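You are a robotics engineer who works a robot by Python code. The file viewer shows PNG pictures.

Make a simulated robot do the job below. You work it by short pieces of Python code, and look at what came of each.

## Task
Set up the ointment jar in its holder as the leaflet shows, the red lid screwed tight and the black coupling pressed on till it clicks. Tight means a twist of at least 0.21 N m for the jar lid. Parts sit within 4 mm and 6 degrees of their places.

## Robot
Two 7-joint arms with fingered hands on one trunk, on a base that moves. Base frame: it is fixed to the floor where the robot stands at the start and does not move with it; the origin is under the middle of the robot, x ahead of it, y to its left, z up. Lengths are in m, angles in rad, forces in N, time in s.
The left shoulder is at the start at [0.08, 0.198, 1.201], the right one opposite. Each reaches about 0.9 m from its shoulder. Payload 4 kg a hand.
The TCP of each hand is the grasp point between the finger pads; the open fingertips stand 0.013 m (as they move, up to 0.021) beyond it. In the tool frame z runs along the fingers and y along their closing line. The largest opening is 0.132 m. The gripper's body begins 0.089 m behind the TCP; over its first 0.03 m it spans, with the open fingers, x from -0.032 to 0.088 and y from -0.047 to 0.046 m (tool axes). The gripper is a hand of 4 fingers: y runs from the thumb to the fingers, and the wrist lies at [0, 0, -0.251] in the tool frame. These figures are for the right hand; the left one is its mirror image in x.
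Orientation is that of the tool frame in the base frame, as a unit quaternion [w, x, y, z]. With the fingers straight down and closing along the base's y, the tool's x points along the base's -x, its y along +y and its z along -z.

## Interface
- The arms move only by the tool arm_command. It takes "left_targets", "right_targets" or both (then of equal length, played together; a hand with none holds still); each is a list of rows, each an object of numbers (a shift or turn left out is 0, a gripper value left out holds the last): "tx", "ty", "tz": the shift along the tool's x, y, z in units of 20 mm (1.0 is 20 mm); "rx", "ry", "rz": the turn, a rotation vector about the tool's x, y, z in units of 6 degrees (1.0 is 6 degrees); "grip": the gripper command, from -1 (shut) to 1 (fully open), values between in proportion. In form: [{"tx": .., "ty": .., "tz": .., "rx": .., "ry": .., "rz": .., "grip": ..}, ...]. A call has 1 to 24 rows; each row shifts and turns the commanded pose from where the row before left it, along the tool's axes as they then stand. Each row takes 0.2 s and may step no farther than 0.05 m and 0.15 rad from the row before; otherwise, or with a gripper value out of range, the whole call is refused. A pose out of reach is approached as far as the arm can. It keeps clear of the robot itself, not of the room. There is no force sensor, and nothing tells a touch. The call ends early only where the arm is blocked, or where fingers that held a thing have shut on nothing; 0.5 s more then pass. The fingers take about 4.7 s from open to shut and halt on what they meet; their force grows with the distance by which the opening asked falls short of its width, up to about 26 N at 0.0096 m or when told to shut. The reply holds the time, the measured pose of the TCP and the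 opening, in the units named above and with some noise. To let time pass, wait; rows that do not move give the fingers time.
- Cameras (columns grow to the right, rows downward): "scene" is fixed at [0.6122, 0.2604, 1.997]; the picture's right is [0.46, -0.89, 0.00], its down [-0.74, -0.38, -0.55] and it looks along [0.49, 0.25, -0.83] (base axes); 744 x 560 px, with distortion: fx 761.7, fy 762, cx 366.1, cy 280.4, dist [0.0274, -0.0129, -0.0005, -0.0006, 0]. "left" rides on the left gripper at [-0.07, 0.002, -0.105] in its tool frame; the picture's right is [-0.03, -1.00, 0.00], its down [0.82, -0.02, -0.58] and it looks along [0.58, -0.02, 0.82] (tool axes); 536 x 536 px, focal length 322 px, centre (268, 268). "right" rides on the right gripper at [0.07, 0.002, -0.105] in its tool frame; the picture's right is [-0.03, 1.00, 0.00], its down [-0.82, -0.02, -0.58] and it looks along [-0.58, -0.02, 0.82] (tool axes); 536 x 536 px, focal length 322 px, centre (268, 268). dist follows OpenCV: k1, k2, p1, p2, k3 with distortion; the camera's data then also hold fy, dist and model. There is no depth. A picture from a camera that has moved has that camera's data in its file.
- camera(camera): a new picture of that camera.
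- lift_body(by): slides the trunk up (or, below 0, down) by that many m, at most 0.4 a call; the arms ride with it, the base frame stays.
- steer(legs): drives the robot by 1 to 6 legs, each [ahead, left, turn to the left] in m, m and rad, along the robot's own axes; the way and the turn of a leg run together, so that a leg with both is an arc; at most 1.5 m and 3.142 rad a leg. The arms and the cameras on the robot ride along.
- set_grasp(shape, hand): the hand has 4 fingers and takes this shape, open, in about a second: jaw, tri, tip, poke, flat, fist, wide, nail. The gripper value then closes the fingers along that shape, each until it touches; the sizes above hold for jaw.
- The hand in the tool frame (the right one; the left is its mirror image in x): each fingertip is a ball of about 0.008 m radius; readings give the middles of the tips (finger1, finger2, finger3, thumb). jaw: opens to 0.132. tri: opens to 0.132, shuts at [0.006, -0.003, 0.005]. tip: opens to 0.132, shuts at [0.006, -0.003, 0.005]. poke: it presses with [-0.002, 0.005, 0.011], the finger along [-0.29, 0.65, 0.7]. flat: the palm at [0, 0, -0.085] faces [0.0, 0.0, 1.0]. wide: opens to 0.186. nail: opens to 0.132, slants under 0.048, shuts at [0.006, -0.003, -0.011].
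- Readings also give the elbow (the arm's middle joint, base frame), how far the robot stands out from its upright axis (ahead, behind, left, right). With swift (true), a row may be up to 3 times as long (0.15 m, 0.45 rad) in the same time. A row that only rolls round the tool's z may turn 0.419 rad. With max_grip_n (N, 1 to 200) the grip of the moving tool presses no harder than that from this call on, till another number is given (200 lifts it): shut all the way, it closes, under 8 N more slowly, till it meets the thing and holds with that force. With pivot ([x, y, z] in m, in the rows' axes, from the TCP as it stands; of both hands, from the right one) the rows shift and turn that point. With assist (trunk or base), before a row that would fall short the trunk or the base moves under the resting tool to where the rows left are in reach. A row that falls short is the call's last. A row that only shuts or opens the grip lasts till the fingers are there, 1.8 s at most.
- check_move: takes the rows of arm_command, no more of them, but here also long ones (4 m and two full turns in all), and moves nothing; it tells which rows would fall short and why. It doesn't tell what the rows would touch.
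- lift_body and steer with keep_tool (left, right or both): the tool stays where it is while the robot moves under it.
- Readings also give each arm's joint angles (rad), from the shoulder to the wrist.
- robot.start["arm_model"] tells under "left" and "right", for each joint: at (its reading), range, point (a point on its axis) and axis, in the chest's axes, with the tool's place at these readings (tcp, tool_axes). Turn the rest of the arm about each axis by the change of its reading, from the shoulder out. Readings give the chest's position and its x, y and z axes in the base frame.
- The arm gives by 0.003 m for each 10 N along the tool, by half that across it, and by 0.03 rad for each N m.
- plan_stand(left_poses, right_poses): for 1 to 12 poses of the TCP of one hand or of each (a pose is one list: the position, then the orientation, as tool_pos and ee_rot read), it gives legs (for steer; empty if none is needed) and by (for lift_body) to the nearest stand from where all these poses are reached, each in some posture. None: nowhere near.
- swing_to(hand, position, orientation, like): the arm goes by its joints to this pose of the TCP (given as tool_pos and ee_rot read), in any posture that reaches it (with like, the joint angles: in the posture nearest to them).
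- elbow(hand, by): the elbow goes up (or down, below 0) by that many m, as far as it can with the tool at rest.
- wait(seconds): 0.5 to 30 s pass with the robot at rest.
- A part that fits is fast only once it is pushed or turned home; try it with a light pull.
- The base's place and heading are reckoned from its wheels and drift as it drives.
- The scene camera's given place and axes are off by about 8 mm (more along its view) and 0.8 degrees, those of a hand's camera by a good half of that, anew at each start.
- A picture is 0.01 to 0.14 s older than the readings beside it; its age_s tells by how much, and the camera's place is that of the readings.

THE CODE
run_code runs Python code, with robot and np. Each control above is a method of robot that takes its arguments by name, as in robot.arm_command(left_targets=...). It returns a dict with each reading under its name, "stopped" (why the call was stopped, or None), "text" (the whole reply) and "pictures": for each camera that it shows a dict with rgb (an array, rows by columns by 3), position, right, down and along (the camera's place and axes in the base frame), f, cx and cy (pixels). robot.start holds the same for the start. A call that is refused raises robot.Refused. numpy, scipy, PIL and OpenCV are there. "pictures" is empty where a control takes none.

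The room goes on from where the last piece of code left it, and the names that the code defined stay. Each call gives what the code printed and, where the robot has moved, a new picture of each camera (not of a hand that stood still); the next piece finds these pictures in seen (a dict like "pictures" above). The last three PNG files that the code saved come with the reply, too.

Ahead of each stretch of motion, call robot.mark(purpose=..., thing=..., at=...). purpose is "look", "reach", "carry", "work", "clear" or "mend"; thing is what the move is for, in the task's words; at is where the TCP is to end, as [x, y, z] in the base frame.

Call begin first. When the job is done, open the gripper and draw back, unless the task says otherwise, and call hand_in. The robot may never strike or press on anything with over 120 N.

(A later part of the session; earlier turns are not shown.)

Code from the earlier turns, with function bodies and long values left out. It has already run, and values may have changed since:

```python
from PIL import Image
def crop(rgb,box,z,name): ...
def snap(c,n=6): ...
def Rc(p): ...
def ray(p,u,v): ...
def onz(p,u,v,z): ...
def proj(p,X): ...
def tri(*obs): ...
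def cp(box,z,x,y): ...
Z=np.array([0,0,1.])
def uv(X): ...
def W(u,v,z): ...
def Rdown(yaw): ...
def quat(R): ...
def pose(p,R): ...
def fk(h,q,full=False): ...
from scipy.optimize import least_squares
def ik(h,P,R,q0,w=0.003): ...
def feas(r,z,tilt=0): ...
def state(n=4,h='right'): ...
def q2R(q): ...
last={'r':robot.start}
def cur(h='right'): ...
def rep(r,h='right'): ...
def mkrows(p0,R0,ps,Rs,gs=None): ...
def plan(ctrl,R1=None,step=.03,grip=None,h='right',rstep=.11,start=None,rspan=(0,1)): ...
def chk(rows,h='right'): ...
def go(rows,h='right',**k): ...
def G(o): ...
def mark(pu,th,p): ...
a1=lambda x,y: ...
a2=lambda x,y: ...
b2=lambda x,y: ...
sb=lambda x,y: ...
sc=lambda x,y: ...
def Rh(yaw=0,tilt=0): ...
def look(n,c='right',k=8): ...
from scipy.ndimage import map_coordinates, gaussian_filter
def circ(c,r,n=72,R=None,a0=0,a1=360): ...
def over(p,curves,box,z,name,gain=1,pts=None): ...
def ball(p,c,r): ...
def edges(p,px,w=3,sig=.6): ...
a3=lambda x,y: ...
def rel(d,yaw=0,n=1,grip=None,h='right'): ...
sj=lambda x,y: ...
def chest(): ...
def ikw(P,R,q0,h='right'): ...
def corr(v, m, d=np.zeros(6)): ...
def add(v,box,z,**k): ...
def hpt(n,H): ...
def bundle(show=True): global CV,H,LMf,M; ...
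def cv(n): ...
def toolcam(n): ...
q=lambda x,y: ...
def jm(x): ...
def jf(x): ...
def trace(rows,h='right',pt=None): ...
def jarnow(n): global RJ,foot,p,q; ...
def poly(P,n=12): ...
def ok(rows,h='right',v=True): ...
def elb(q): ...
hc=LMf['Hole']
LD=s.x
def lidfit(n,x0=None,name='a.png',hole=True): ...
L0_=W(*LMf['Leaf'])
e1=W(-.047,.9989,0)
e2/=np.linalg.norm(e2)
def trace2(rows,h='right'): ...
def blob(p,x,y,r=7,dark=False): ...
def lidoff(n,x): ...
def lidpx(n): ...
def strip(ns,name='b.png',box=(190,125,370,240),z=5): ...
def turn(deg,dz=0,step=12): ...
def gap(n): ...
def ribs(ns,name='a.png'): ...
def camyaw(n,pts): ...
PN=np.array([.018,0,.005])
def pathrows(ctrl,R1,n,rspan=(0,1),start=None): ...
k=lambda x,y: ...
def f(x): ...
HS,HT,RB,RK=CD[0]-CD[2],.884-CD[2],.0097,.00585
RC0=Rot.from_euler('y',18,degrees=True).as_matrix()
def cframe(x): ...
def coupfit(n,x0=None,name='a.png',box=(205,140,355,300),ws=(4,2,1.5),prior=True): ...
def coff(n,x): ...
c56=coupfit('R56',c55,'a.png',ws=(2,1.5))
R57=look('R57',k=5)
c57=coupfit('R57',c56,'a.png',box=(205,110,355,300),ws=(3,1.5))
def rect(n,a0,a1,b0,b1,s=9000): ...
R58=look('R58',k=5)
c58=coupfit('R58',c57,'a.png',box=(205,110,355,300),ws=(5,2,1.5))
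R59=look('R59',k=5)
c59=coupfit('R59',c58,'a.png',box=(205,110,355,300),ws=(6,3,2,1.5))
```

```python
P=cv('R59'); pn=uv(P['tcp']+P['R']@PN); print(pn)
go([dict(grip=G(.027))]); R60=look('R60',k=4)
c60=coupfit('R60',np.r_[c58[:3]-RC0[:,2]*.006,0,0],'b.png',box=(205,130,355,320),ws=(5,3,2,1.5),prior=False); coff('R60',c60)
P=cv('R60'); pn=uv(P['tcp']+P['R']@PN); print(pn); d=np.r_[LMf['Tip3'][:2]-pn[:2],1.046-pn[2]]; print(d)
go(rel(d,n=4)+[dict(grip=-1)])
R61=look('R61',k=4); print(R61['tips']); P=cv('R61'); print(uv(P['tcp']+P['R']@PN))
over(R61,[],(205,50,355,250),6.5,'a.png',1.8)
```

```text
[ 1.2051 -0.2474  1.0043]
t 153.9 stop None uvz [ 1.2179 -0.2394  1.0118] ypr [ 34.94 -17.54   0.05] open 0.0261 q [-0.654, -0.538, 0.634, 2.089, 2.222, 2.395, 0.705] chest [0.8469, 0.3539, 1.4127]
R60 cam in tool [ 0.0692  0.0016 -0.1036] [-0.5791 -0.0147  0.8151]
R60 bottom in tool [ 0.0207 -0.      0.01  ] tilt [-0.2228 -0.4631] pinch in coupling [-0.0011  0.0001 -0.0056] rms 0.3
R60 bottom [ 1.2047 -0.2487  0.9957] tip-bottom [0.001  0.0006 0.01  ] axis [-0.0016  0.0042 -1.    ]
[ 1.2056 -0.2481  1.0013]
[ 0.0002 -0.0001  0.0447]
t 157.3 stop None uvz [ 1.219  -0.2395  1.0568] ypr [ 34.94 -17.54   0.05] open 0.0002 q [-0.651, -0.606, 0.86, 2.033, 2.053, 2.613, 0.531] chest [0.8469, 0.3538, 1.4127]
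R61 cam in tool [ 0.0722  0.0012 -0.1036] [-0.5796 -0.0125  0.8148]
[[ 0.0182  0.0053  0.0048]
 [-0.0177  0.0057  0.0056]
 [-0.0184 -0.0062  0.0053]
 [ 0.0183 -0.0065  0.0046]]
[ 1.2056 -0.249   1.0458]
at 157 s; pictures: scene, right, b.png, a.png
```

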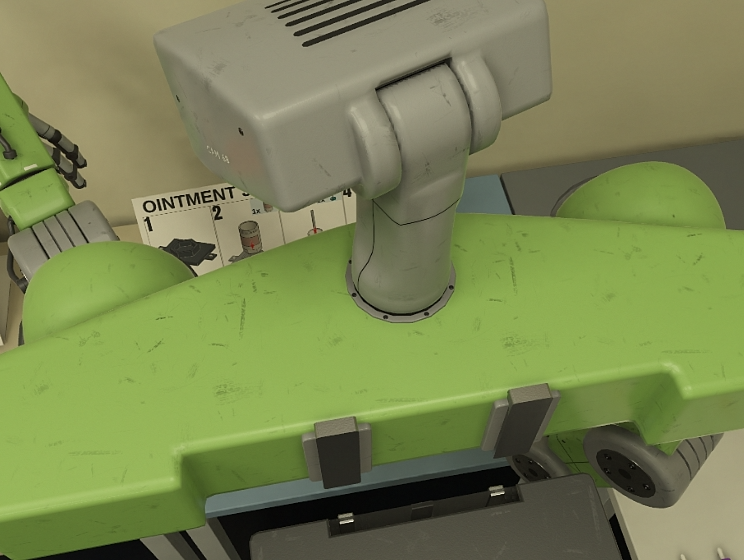

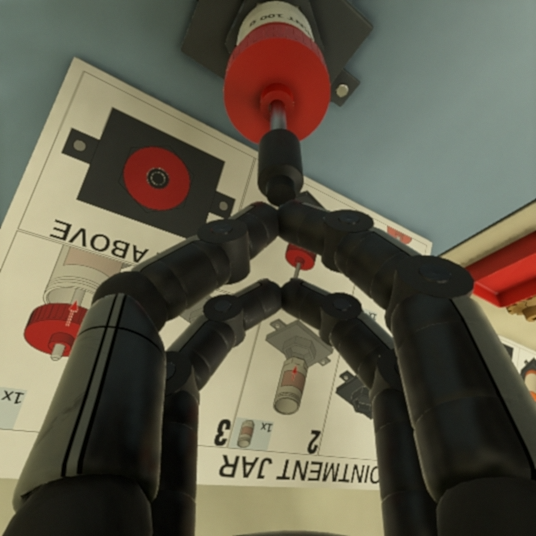

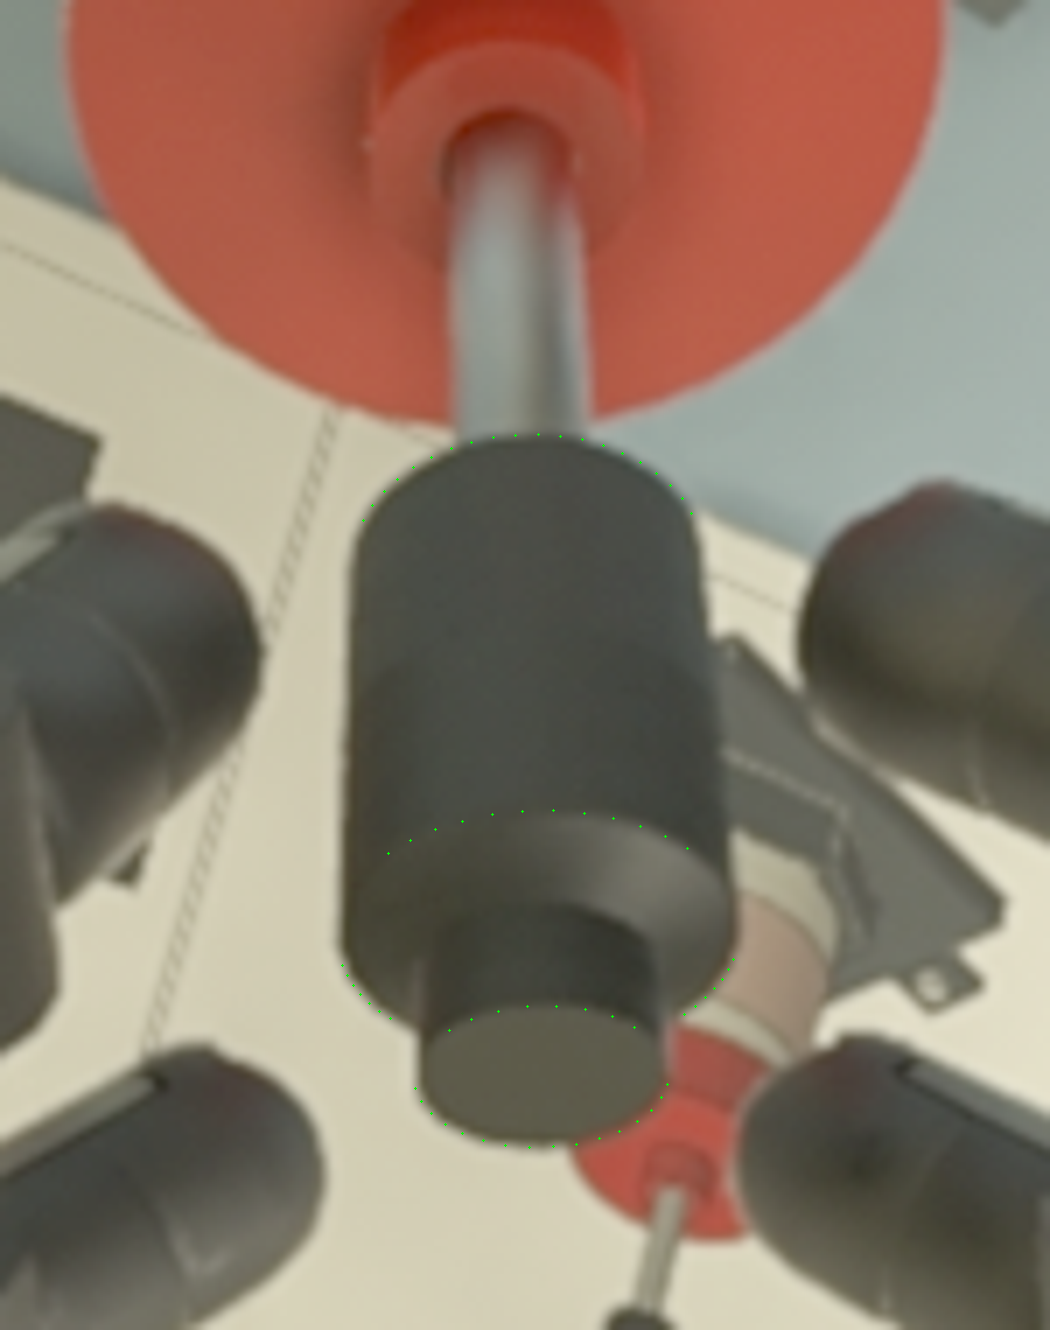

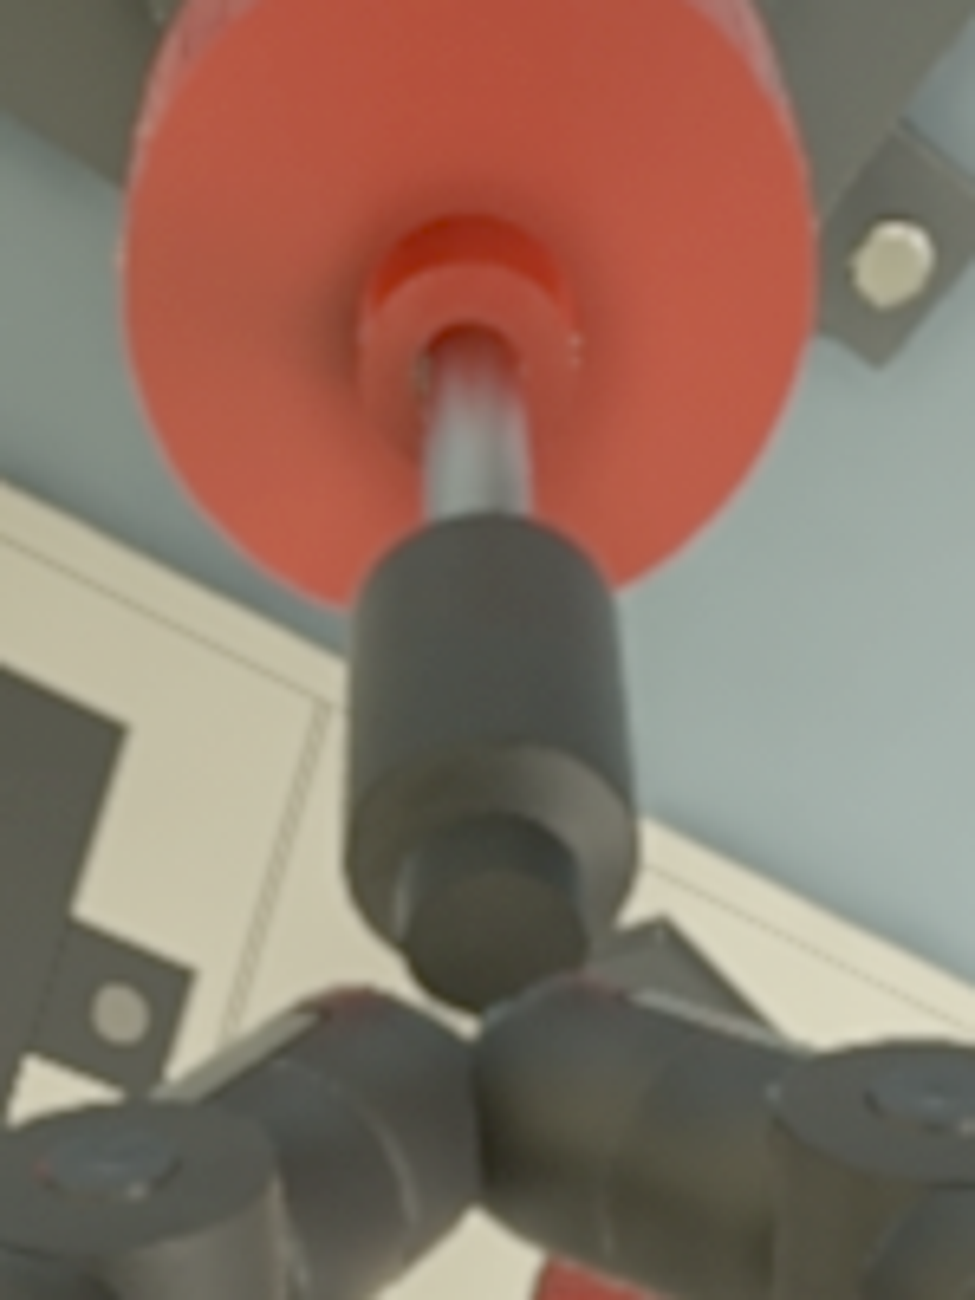

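```python
def cgap(n,h0=.0485,name=None):
    P=cv(n); Rr=np.array([-np.cross(P['R'][:,1],Z),P['R'][:,1],Z]).T; Rr[:,0]=-np.cross(Rr[:,1],Z)
    x=np.r_[W(1.2062,-.2480,.9485),h0]
    def curves(x):
        c=x[:3]; return [circ(c,LD[1],14,Rr,-40,40),circ(c,LD[1],16,Rr,85,150),circ(c,LD[1],16,Rr,210,275),circ(c+Z*(hc[2]-LD[0]),LD[4],10,Rr,-45,45),circ(c+Z*x[3],RB,14,Rr,-45,45)]
    for w in(5,3,2,1.5):
        E=[];N=[]
        for C in curves(x):
            px=proj(P,C); e,st=edges(P,px,w); t=np.gradient(px,axis=0); t/=np.linalg.norm(t,axis=1)[:,None]; E.append(e);N.append(np.c_[t[:,1],-t[:,0]])
        E=np.vstack(E);N=np.vstack(N)
        s=least_squares(lambda x:((proj(P,np.vstack(curves(x)))-E)*N).sum(1),x,x_scale=.001,loss='soft_l1',f_scale=.3); x=s.x
    print(n,'lid',uv(x[:3]),'coupling bottom over lid top %.4f'%x[3],'pinch rel',uv(P['tcp']+P['R']@PN-x[:3]),'rms',s.fun.std().round(2))
    if name: over(P,curves(x),(190,30,370,290),5,name,1.7)
    return x
cgap('R57',.053); [cgap(n) for n in('R58','R59','R60','R61')]
mark('work','black coupling',cur()[0]-Z*.018)
yv=uv(cur()[1][:,1])*.0011
go(rel((yv[0],yv[1],-.007),n=2)+rel((0,0,-.013),n=5))
R62=look('R62',k=4); print(R62['tips']); cgap('R62',.046,'a.png')
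```

```text
R57 lid [ 1.2069 -0.2473  0.946 ] coupling bottom over lid top 0.0527 pinch rel [-0.002  -0.0008  0.0688] rms 0.32
R58 lid [ 1.2076 -0.2472  0.9465] coupling bottom over lid top 0.0497 pinch rel [-0.0015 -0.0013  0.0623] rms 0.27
R59 lid [ 1.2083 -0.2456  0.9456] coupling bottom over lid top 0.0494 pinch rel [-0.0032 -0.0017  0.0587] rms 0.43
R60 lid [ 1.2066 -0.2479  0.9461] coupling bottom over lid top 0.0472 pinch rel [-0.001  -0.0002  0.0552] rms 0.27
R61 lid [ 1.2071 -0.2477  0.946 ] coupling bottom over lid top 0.0470 pinch rel [-0.0015 -0.0014  0.0998] rms 0.23
t 159.2 stop None uvz [ 1.2194 -0.2381  1.041 ] ypr [ 34.94 -17.54   0.05] open 0.0025 q [-0.651, -0.571, 0.773, 2.059, 2.105, 2.55, 0.585] chest [0.8457, 0.3533, 1.4135]
R62 cam in tool [ 0.0698  0.0021 -0.1051] [-0.5789 -0.0122  0.8154]
[[ 0.0178  0.0032  0.0022]
 [-0.0178  0.0061  0.004 ]
 [-0.0181 -0.0053  0.0049]
 [ 0.0185 -0.0076  0.0042]]
R62 lid [ 1.2086 -0.2475  0.9457] coupling bottom over lid top 0.0431 pinch rel [-0.0022  0.0007  0.0854] rms 0.44
at 159 s; pictures: scene, right, a.png
```

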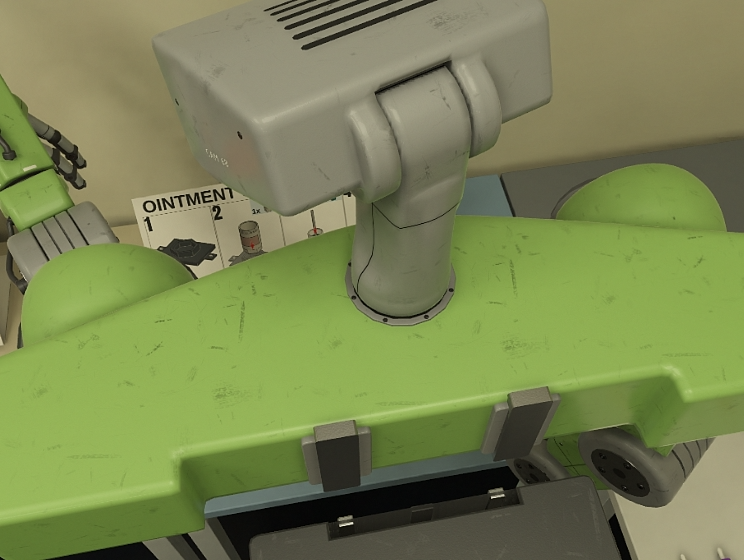

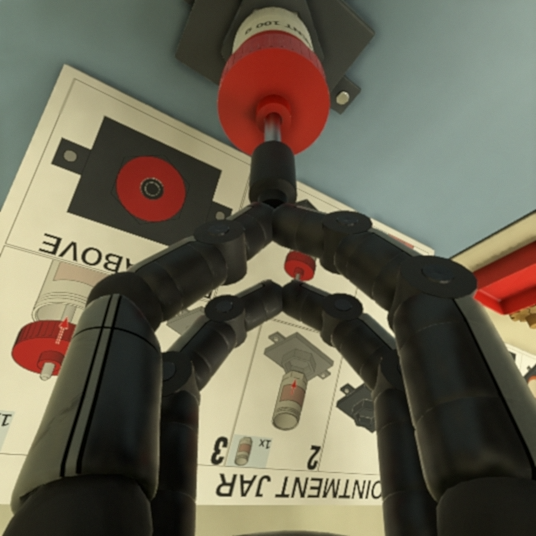

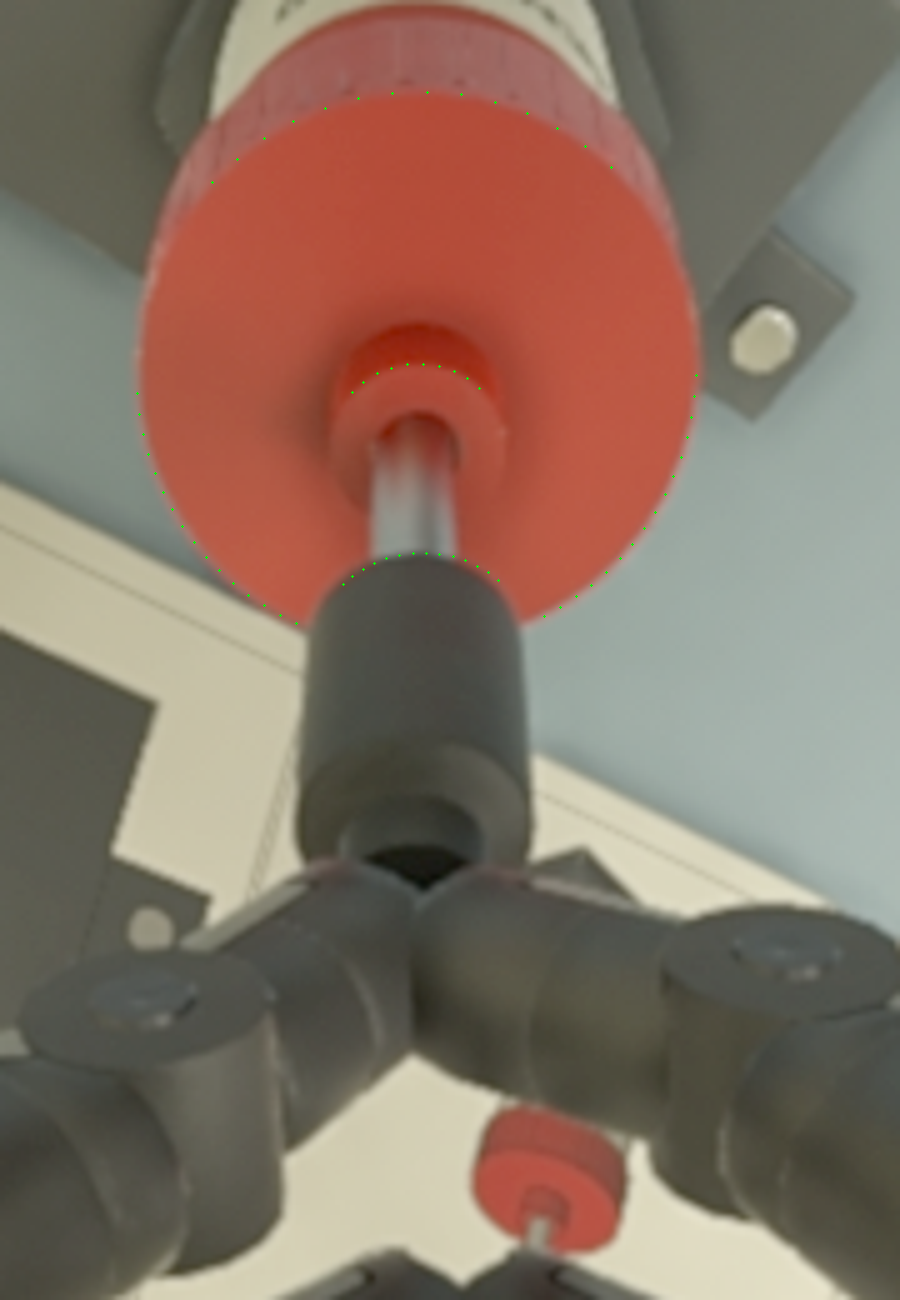

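```python
go(rel((0,0,-.0035),n=2))
R63=look('R63',k=3); print(R63['tips']); cgap('R63',.044,'b.png')
mark('clear','black coupling',cur()[0]+Z*.018)
go(rel((-yv[0],-yv[1],.0235),n=4))
R64=look('R64',k=6); cgap('R64',.045,'a.png')
strip(['R61','R64'],'c.png',box=(215,10,345,220),z=5)
```

```text
t 160.1 stop None uvz [ 1.2182 -0.2387  1.0401] ypr [ 34.97 -17.66  -0.18] open 0.0039 q [-0.653, -0.565, 0.761, 2.061, 2.108, 2.539, 0.592] chest [0.8459, 0.3529, 1.4135]
R63 cam in tool [ 0.0709  0.0013 -0.1053] [-0.577  -0.013   0.8167]
[[ 0.0173  0.0001  0.0014]
 [-0.0176  0.0055  0.0036]
 [-0.0173 -0.0037  0.0037]
 [ 0.0179 -0.0076  0.0031]]
R63 lid [ 1.2065 -0.2481  0.9466] coupling bottom over lid top 0.0430 pinch rel [-0.0015 -0.      0.0834] rms 0.33
t 161.4 stop None uvz [ 1.2186 -0.2397  1.0562] ypr [ 35.03 -17.53   0.04] open 0.0027 q [-0.653, -0.602, 0.855, 2.037, 2.047, 2.618, 0.527] chest [0.8472, 0.3535, 1.4128]
R64 cam in tool [ 0.071   0.0014 -0.1055] [-0.5782 -0.0138  0.8157]
R64 lid [ 1.2068 -0.2482  0.9468] coupling bottom over lid top 0.0432 pinch rel [-0.0014 -0.0009  0.0995] rms 0.19
at 161 s; pictures: scene, right, b.png, a.png, c.png
```

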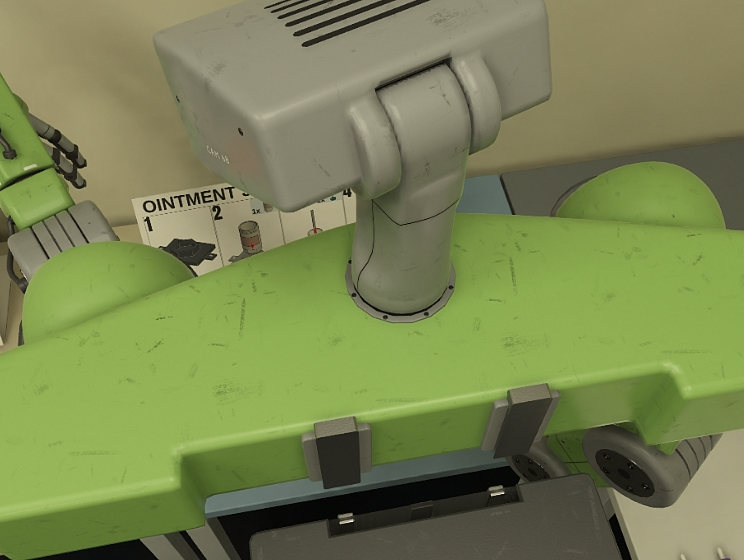

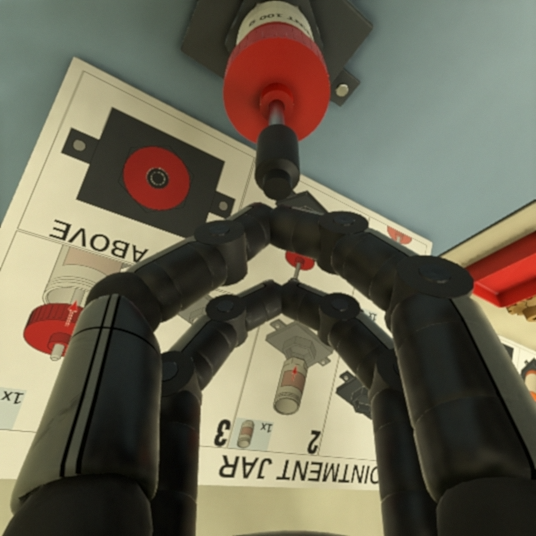

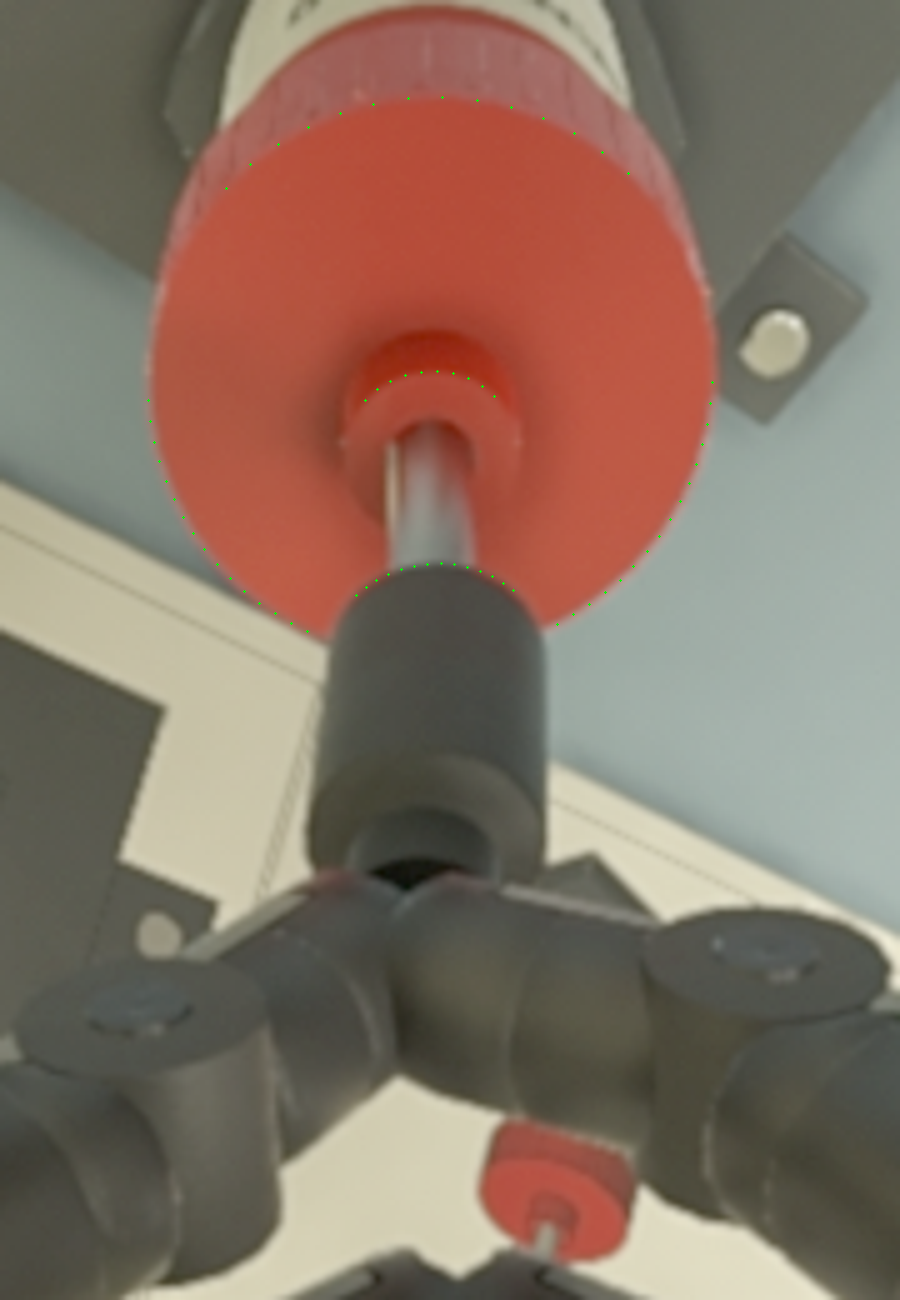

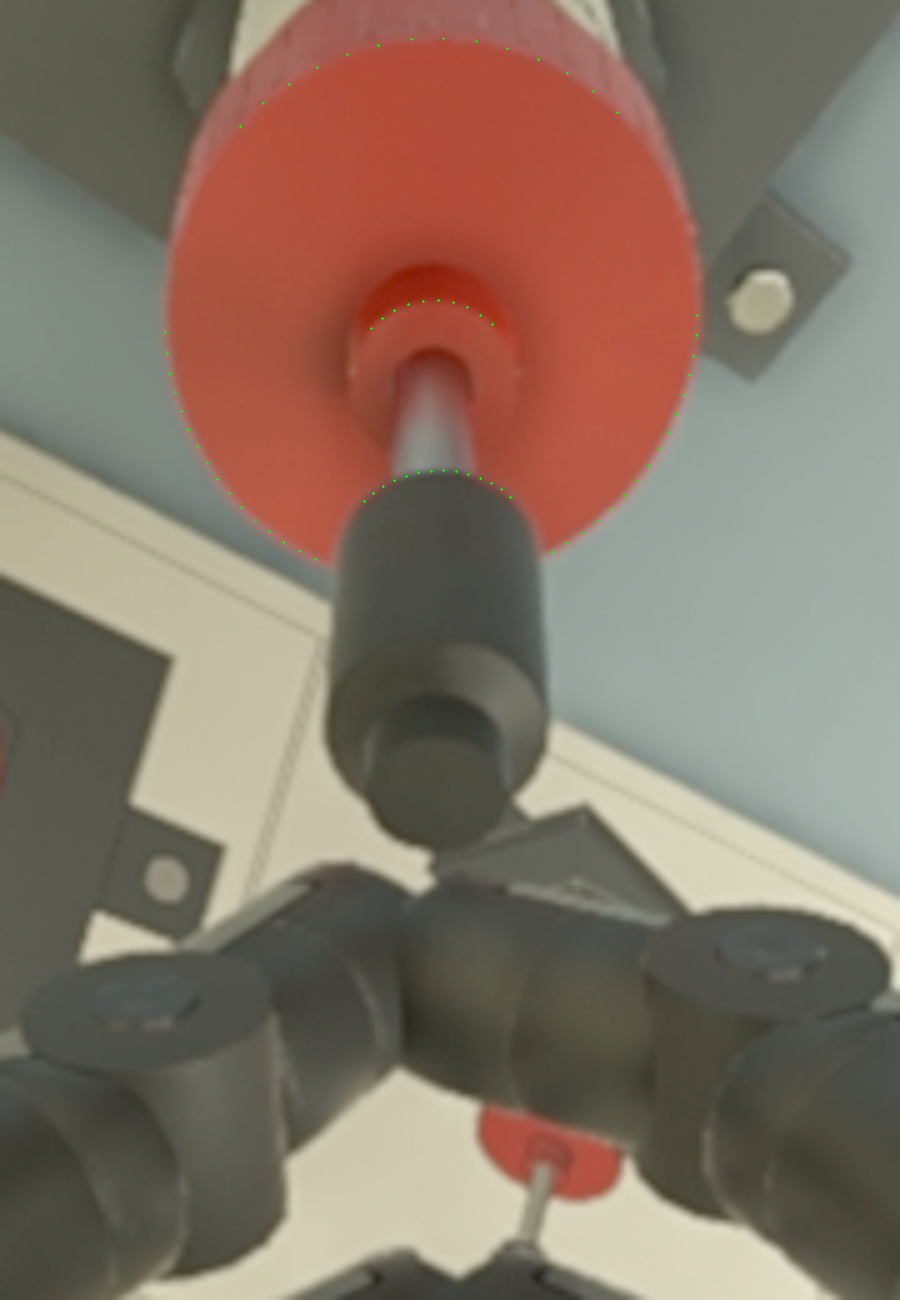

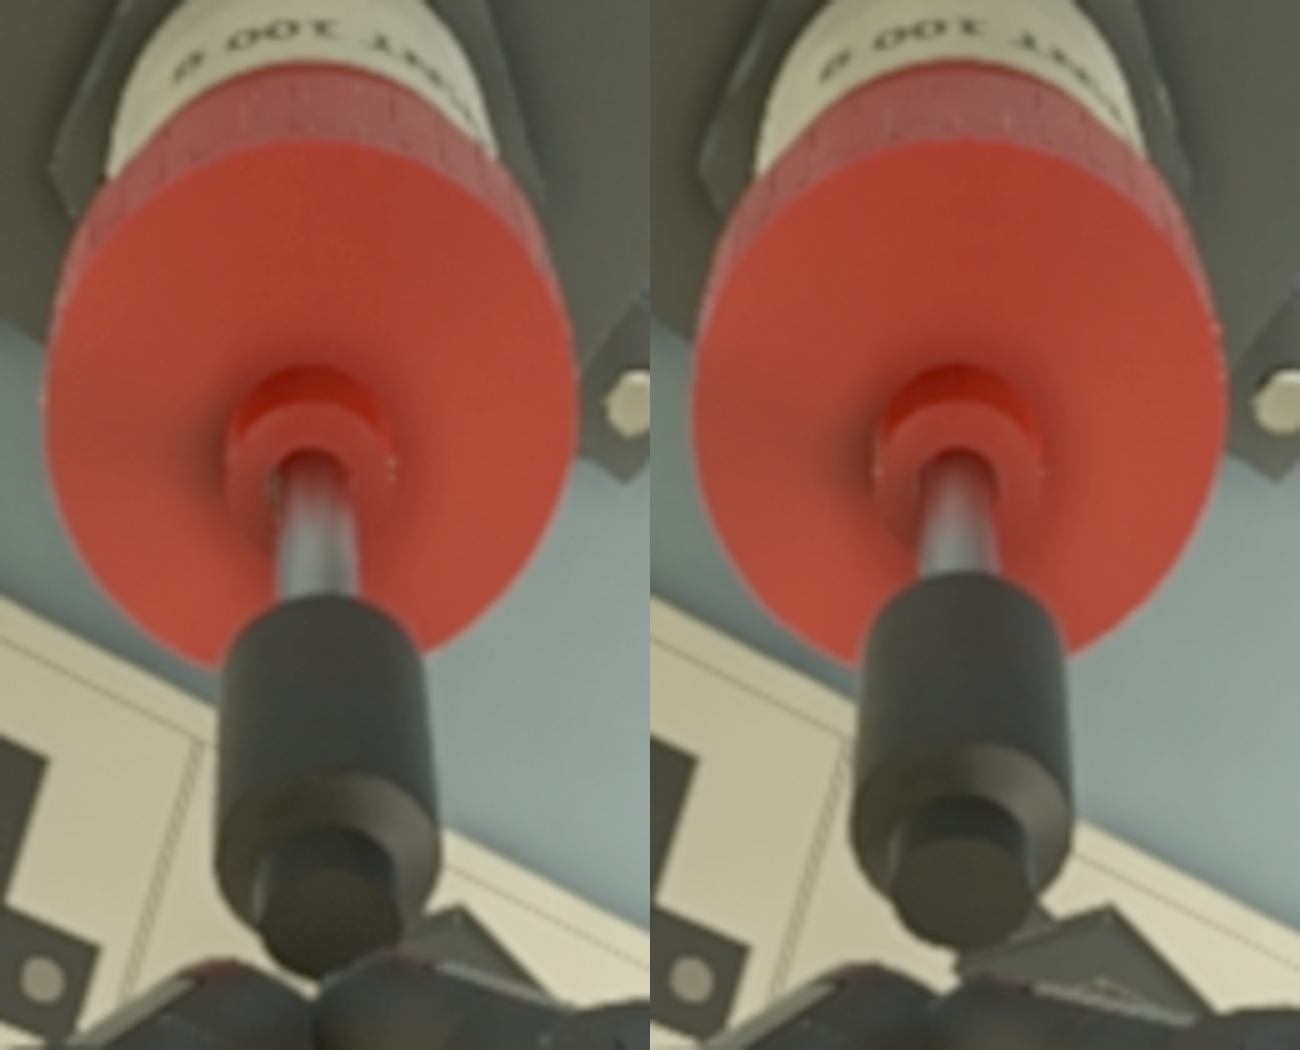

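```python
Image.fromarray((255*(rect('R48',.185,.285,.01,.135,10000)/255.)**.6).astype(np.uint8)).save('a.png')
Image.fromarray((255*(rect('R42',.185,.285,.01,.135,10000)/255.)**.6).astype(np.uint8)).save('b.png')
Image.fromarray((255*(np.hstack([rect('R25',.33,.42,.0,.125,7000),rect('R15',.33,.42,.0,.125,7000)])/255.)**.7).astype(np.uint8)).save('c.png')
```

```text
at 161 s; pictures: a.png, b.png, c.png
```

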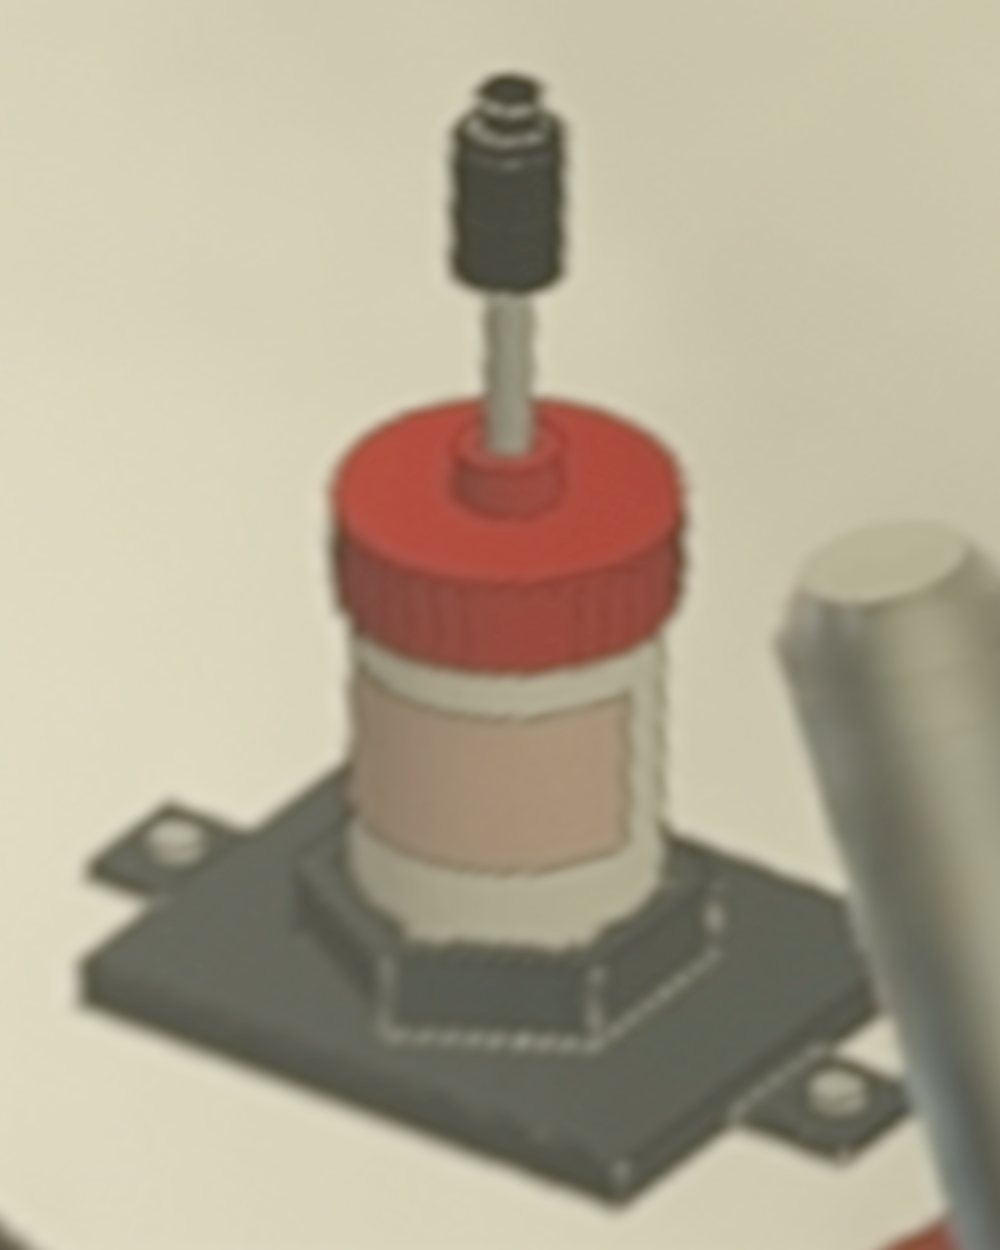

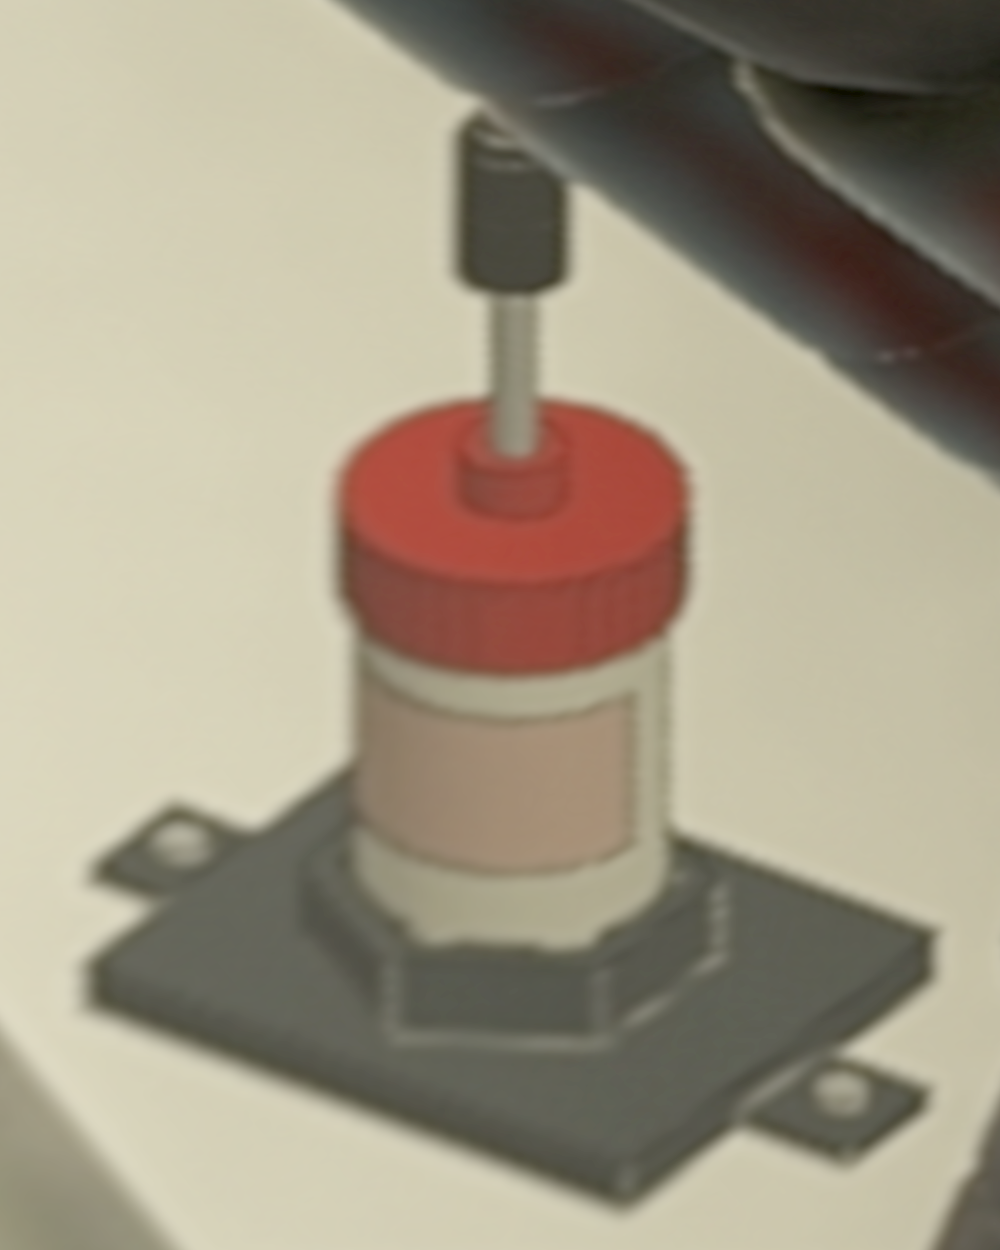

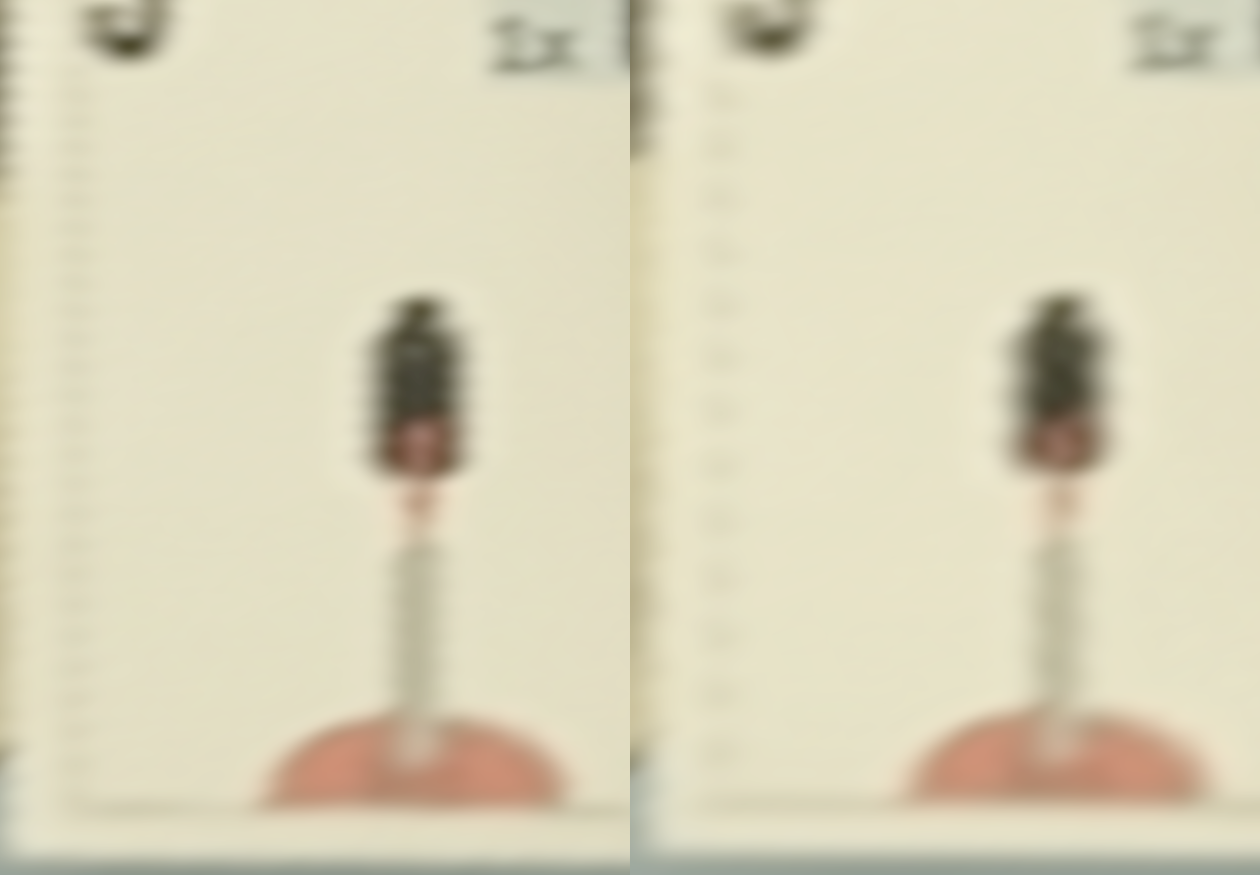

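```python
print(cur())
from PIL import Image
r=robot.camera(camera='right')
Image.fromarray(r['pictures']['right']['rgb']).resize((1072,1072)).save('/tmp/now_r.png')
r2=robot.camera(camera='scene')
Image.fromarray(r2['pictures']['scene']['rgb']).save('/tmp/now_s.png')
r3=robot.camera(camera='left')
Image.fromarray(r3['pictures']['left']['rgb']).save('/tmp/now_l.png')
print(r['text'])
import os
print(os.getcwd(), sorted(os.listdir('.'))[:300])
```

```text
(array([1.1165, 0.5439, 1.0562]), array([[-0.2925, -0.9518,  0.0918],
       [-0.9076,  0.3066,  0.2869],
       [-0.3012,  0.0006, -0.9536]]))
taken
/workdir/runs/start0 ['.link', '.mark', '.new', '.shown', 'a.png', 'b.png', 'c.png', 'now.json', 'pics', 'printed.txt']
at 161 s; pictures: now_r.png, now_s.png, now_l.png
```

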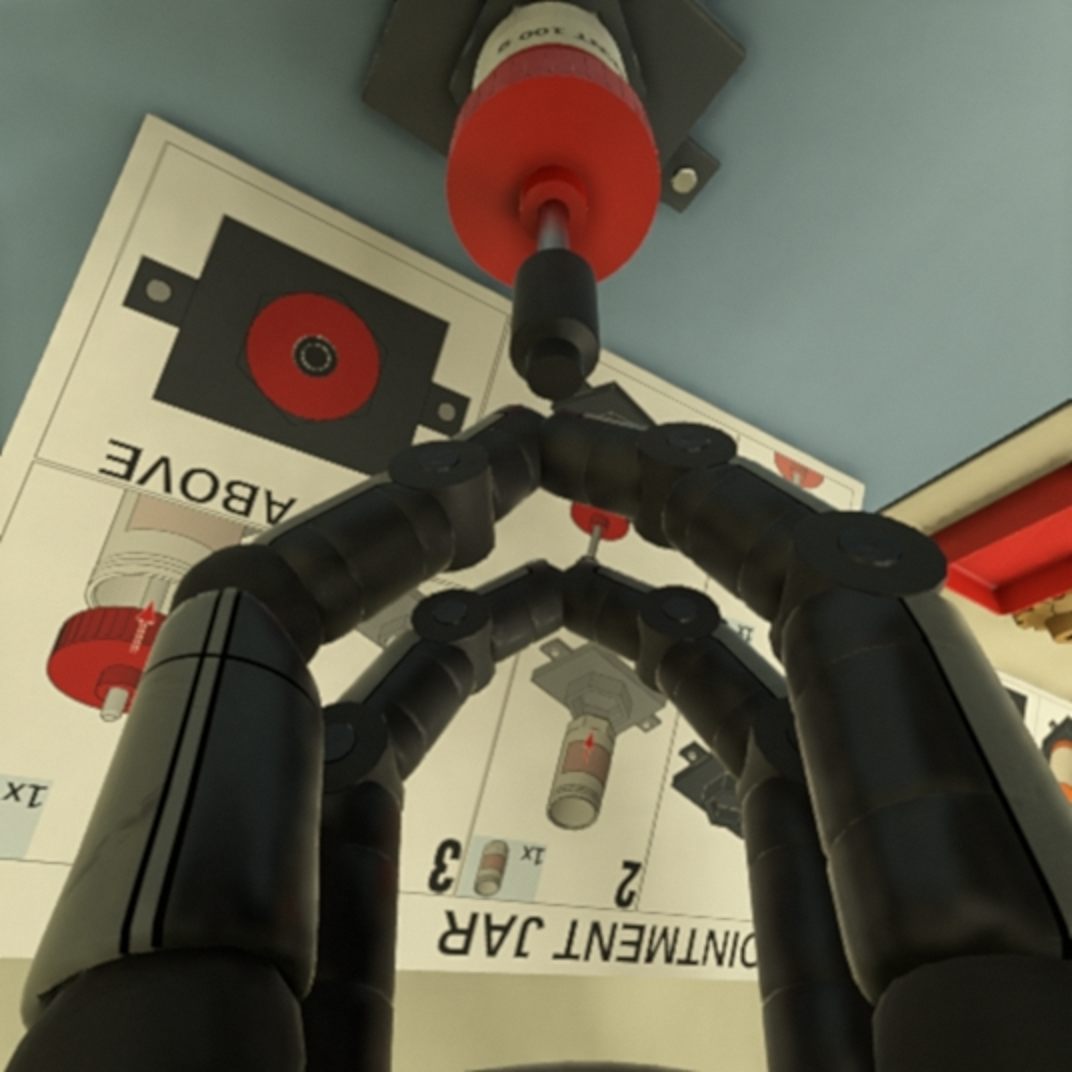

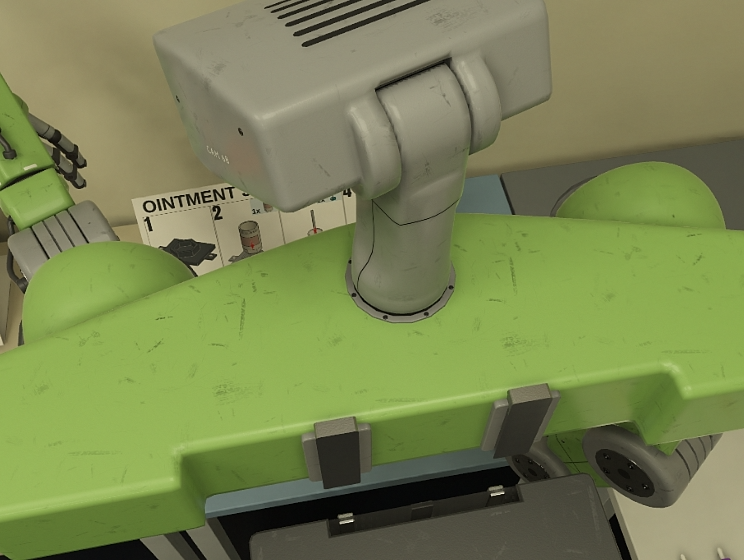

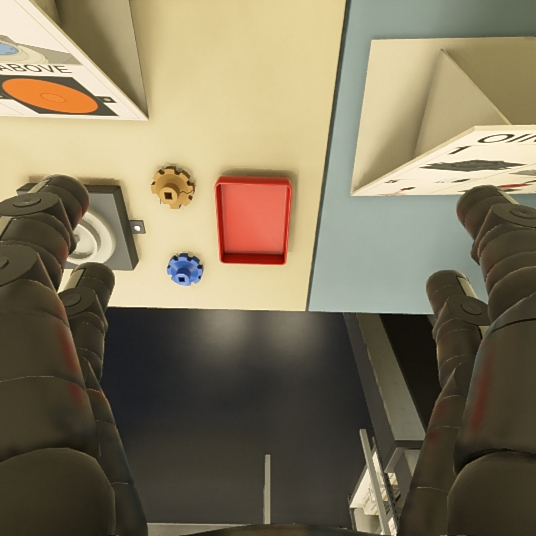

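```python
p,R=cur()
print(uv(p), last['r']['right_joint angles'], uv(np.array(last['r']['right_elbow'])) if 'right_elbow' in last['r'] else list(last['r'].keys()))
cands={}
for nm,(tg,yaw,tilt) in {'a':((1.135,-0.33,1.085),35,18),'b':((1.15,-0.34,1.08),40,22),'c':((1.17,-0.33,1.07),35,18),'d':((1.14,-0.34,1.085),42,26)}.items():
    rows=plan([p+Z*.025,W(*tg)],Rh(yaw,tilt),step=.015,grip=1.0)
    print(nm,len(rows)); cands[nm]=(rows,W(*tg),ok(rows))
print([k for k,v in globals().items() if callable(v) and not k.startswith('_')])
```

```text
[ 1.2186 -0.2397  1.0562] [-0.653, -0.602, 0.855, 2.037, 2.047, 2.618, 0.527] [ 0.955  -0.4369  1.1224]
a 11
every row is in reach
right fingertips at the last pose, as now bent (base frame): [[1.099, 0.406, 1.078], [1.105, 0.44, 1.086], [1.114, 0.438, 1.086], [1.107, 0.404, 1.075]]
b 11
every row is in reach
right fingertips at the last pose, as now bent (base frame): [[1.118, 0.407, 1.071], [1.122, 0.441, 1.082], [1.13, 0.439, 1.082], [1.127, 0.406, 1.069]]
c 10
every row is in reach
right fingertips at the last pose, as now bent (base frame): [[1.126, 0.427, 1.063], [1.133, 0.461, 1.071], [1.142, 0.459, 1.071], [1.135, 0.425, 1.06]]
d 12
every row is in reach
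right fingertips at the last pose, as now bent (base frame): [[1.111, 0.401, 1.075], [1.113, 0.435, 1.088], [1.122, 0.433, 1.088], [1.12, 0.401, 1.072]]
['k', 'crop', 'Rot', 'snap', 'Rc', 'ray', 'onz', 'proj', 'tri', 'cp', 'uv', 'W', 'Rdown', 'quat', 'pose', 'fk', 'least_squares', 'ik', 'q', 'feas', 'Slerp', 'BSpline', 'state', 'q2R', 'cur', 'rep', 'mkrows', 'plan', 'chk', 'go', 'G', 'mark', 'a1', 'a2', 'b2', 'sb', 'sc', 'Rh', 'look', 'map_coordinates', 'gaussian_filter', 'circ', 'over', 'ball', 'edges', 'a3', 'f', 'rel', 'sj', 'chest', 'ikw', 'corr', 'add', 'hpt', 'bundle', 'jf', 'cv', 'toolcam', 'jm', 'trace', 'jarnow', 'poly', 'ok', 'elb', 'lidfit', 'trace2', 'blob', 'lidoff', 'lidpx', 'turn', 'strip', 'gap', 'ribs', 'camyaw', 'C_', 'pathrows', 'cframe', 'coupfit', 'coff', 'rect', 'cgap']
at 161 s; pictures: scene
```

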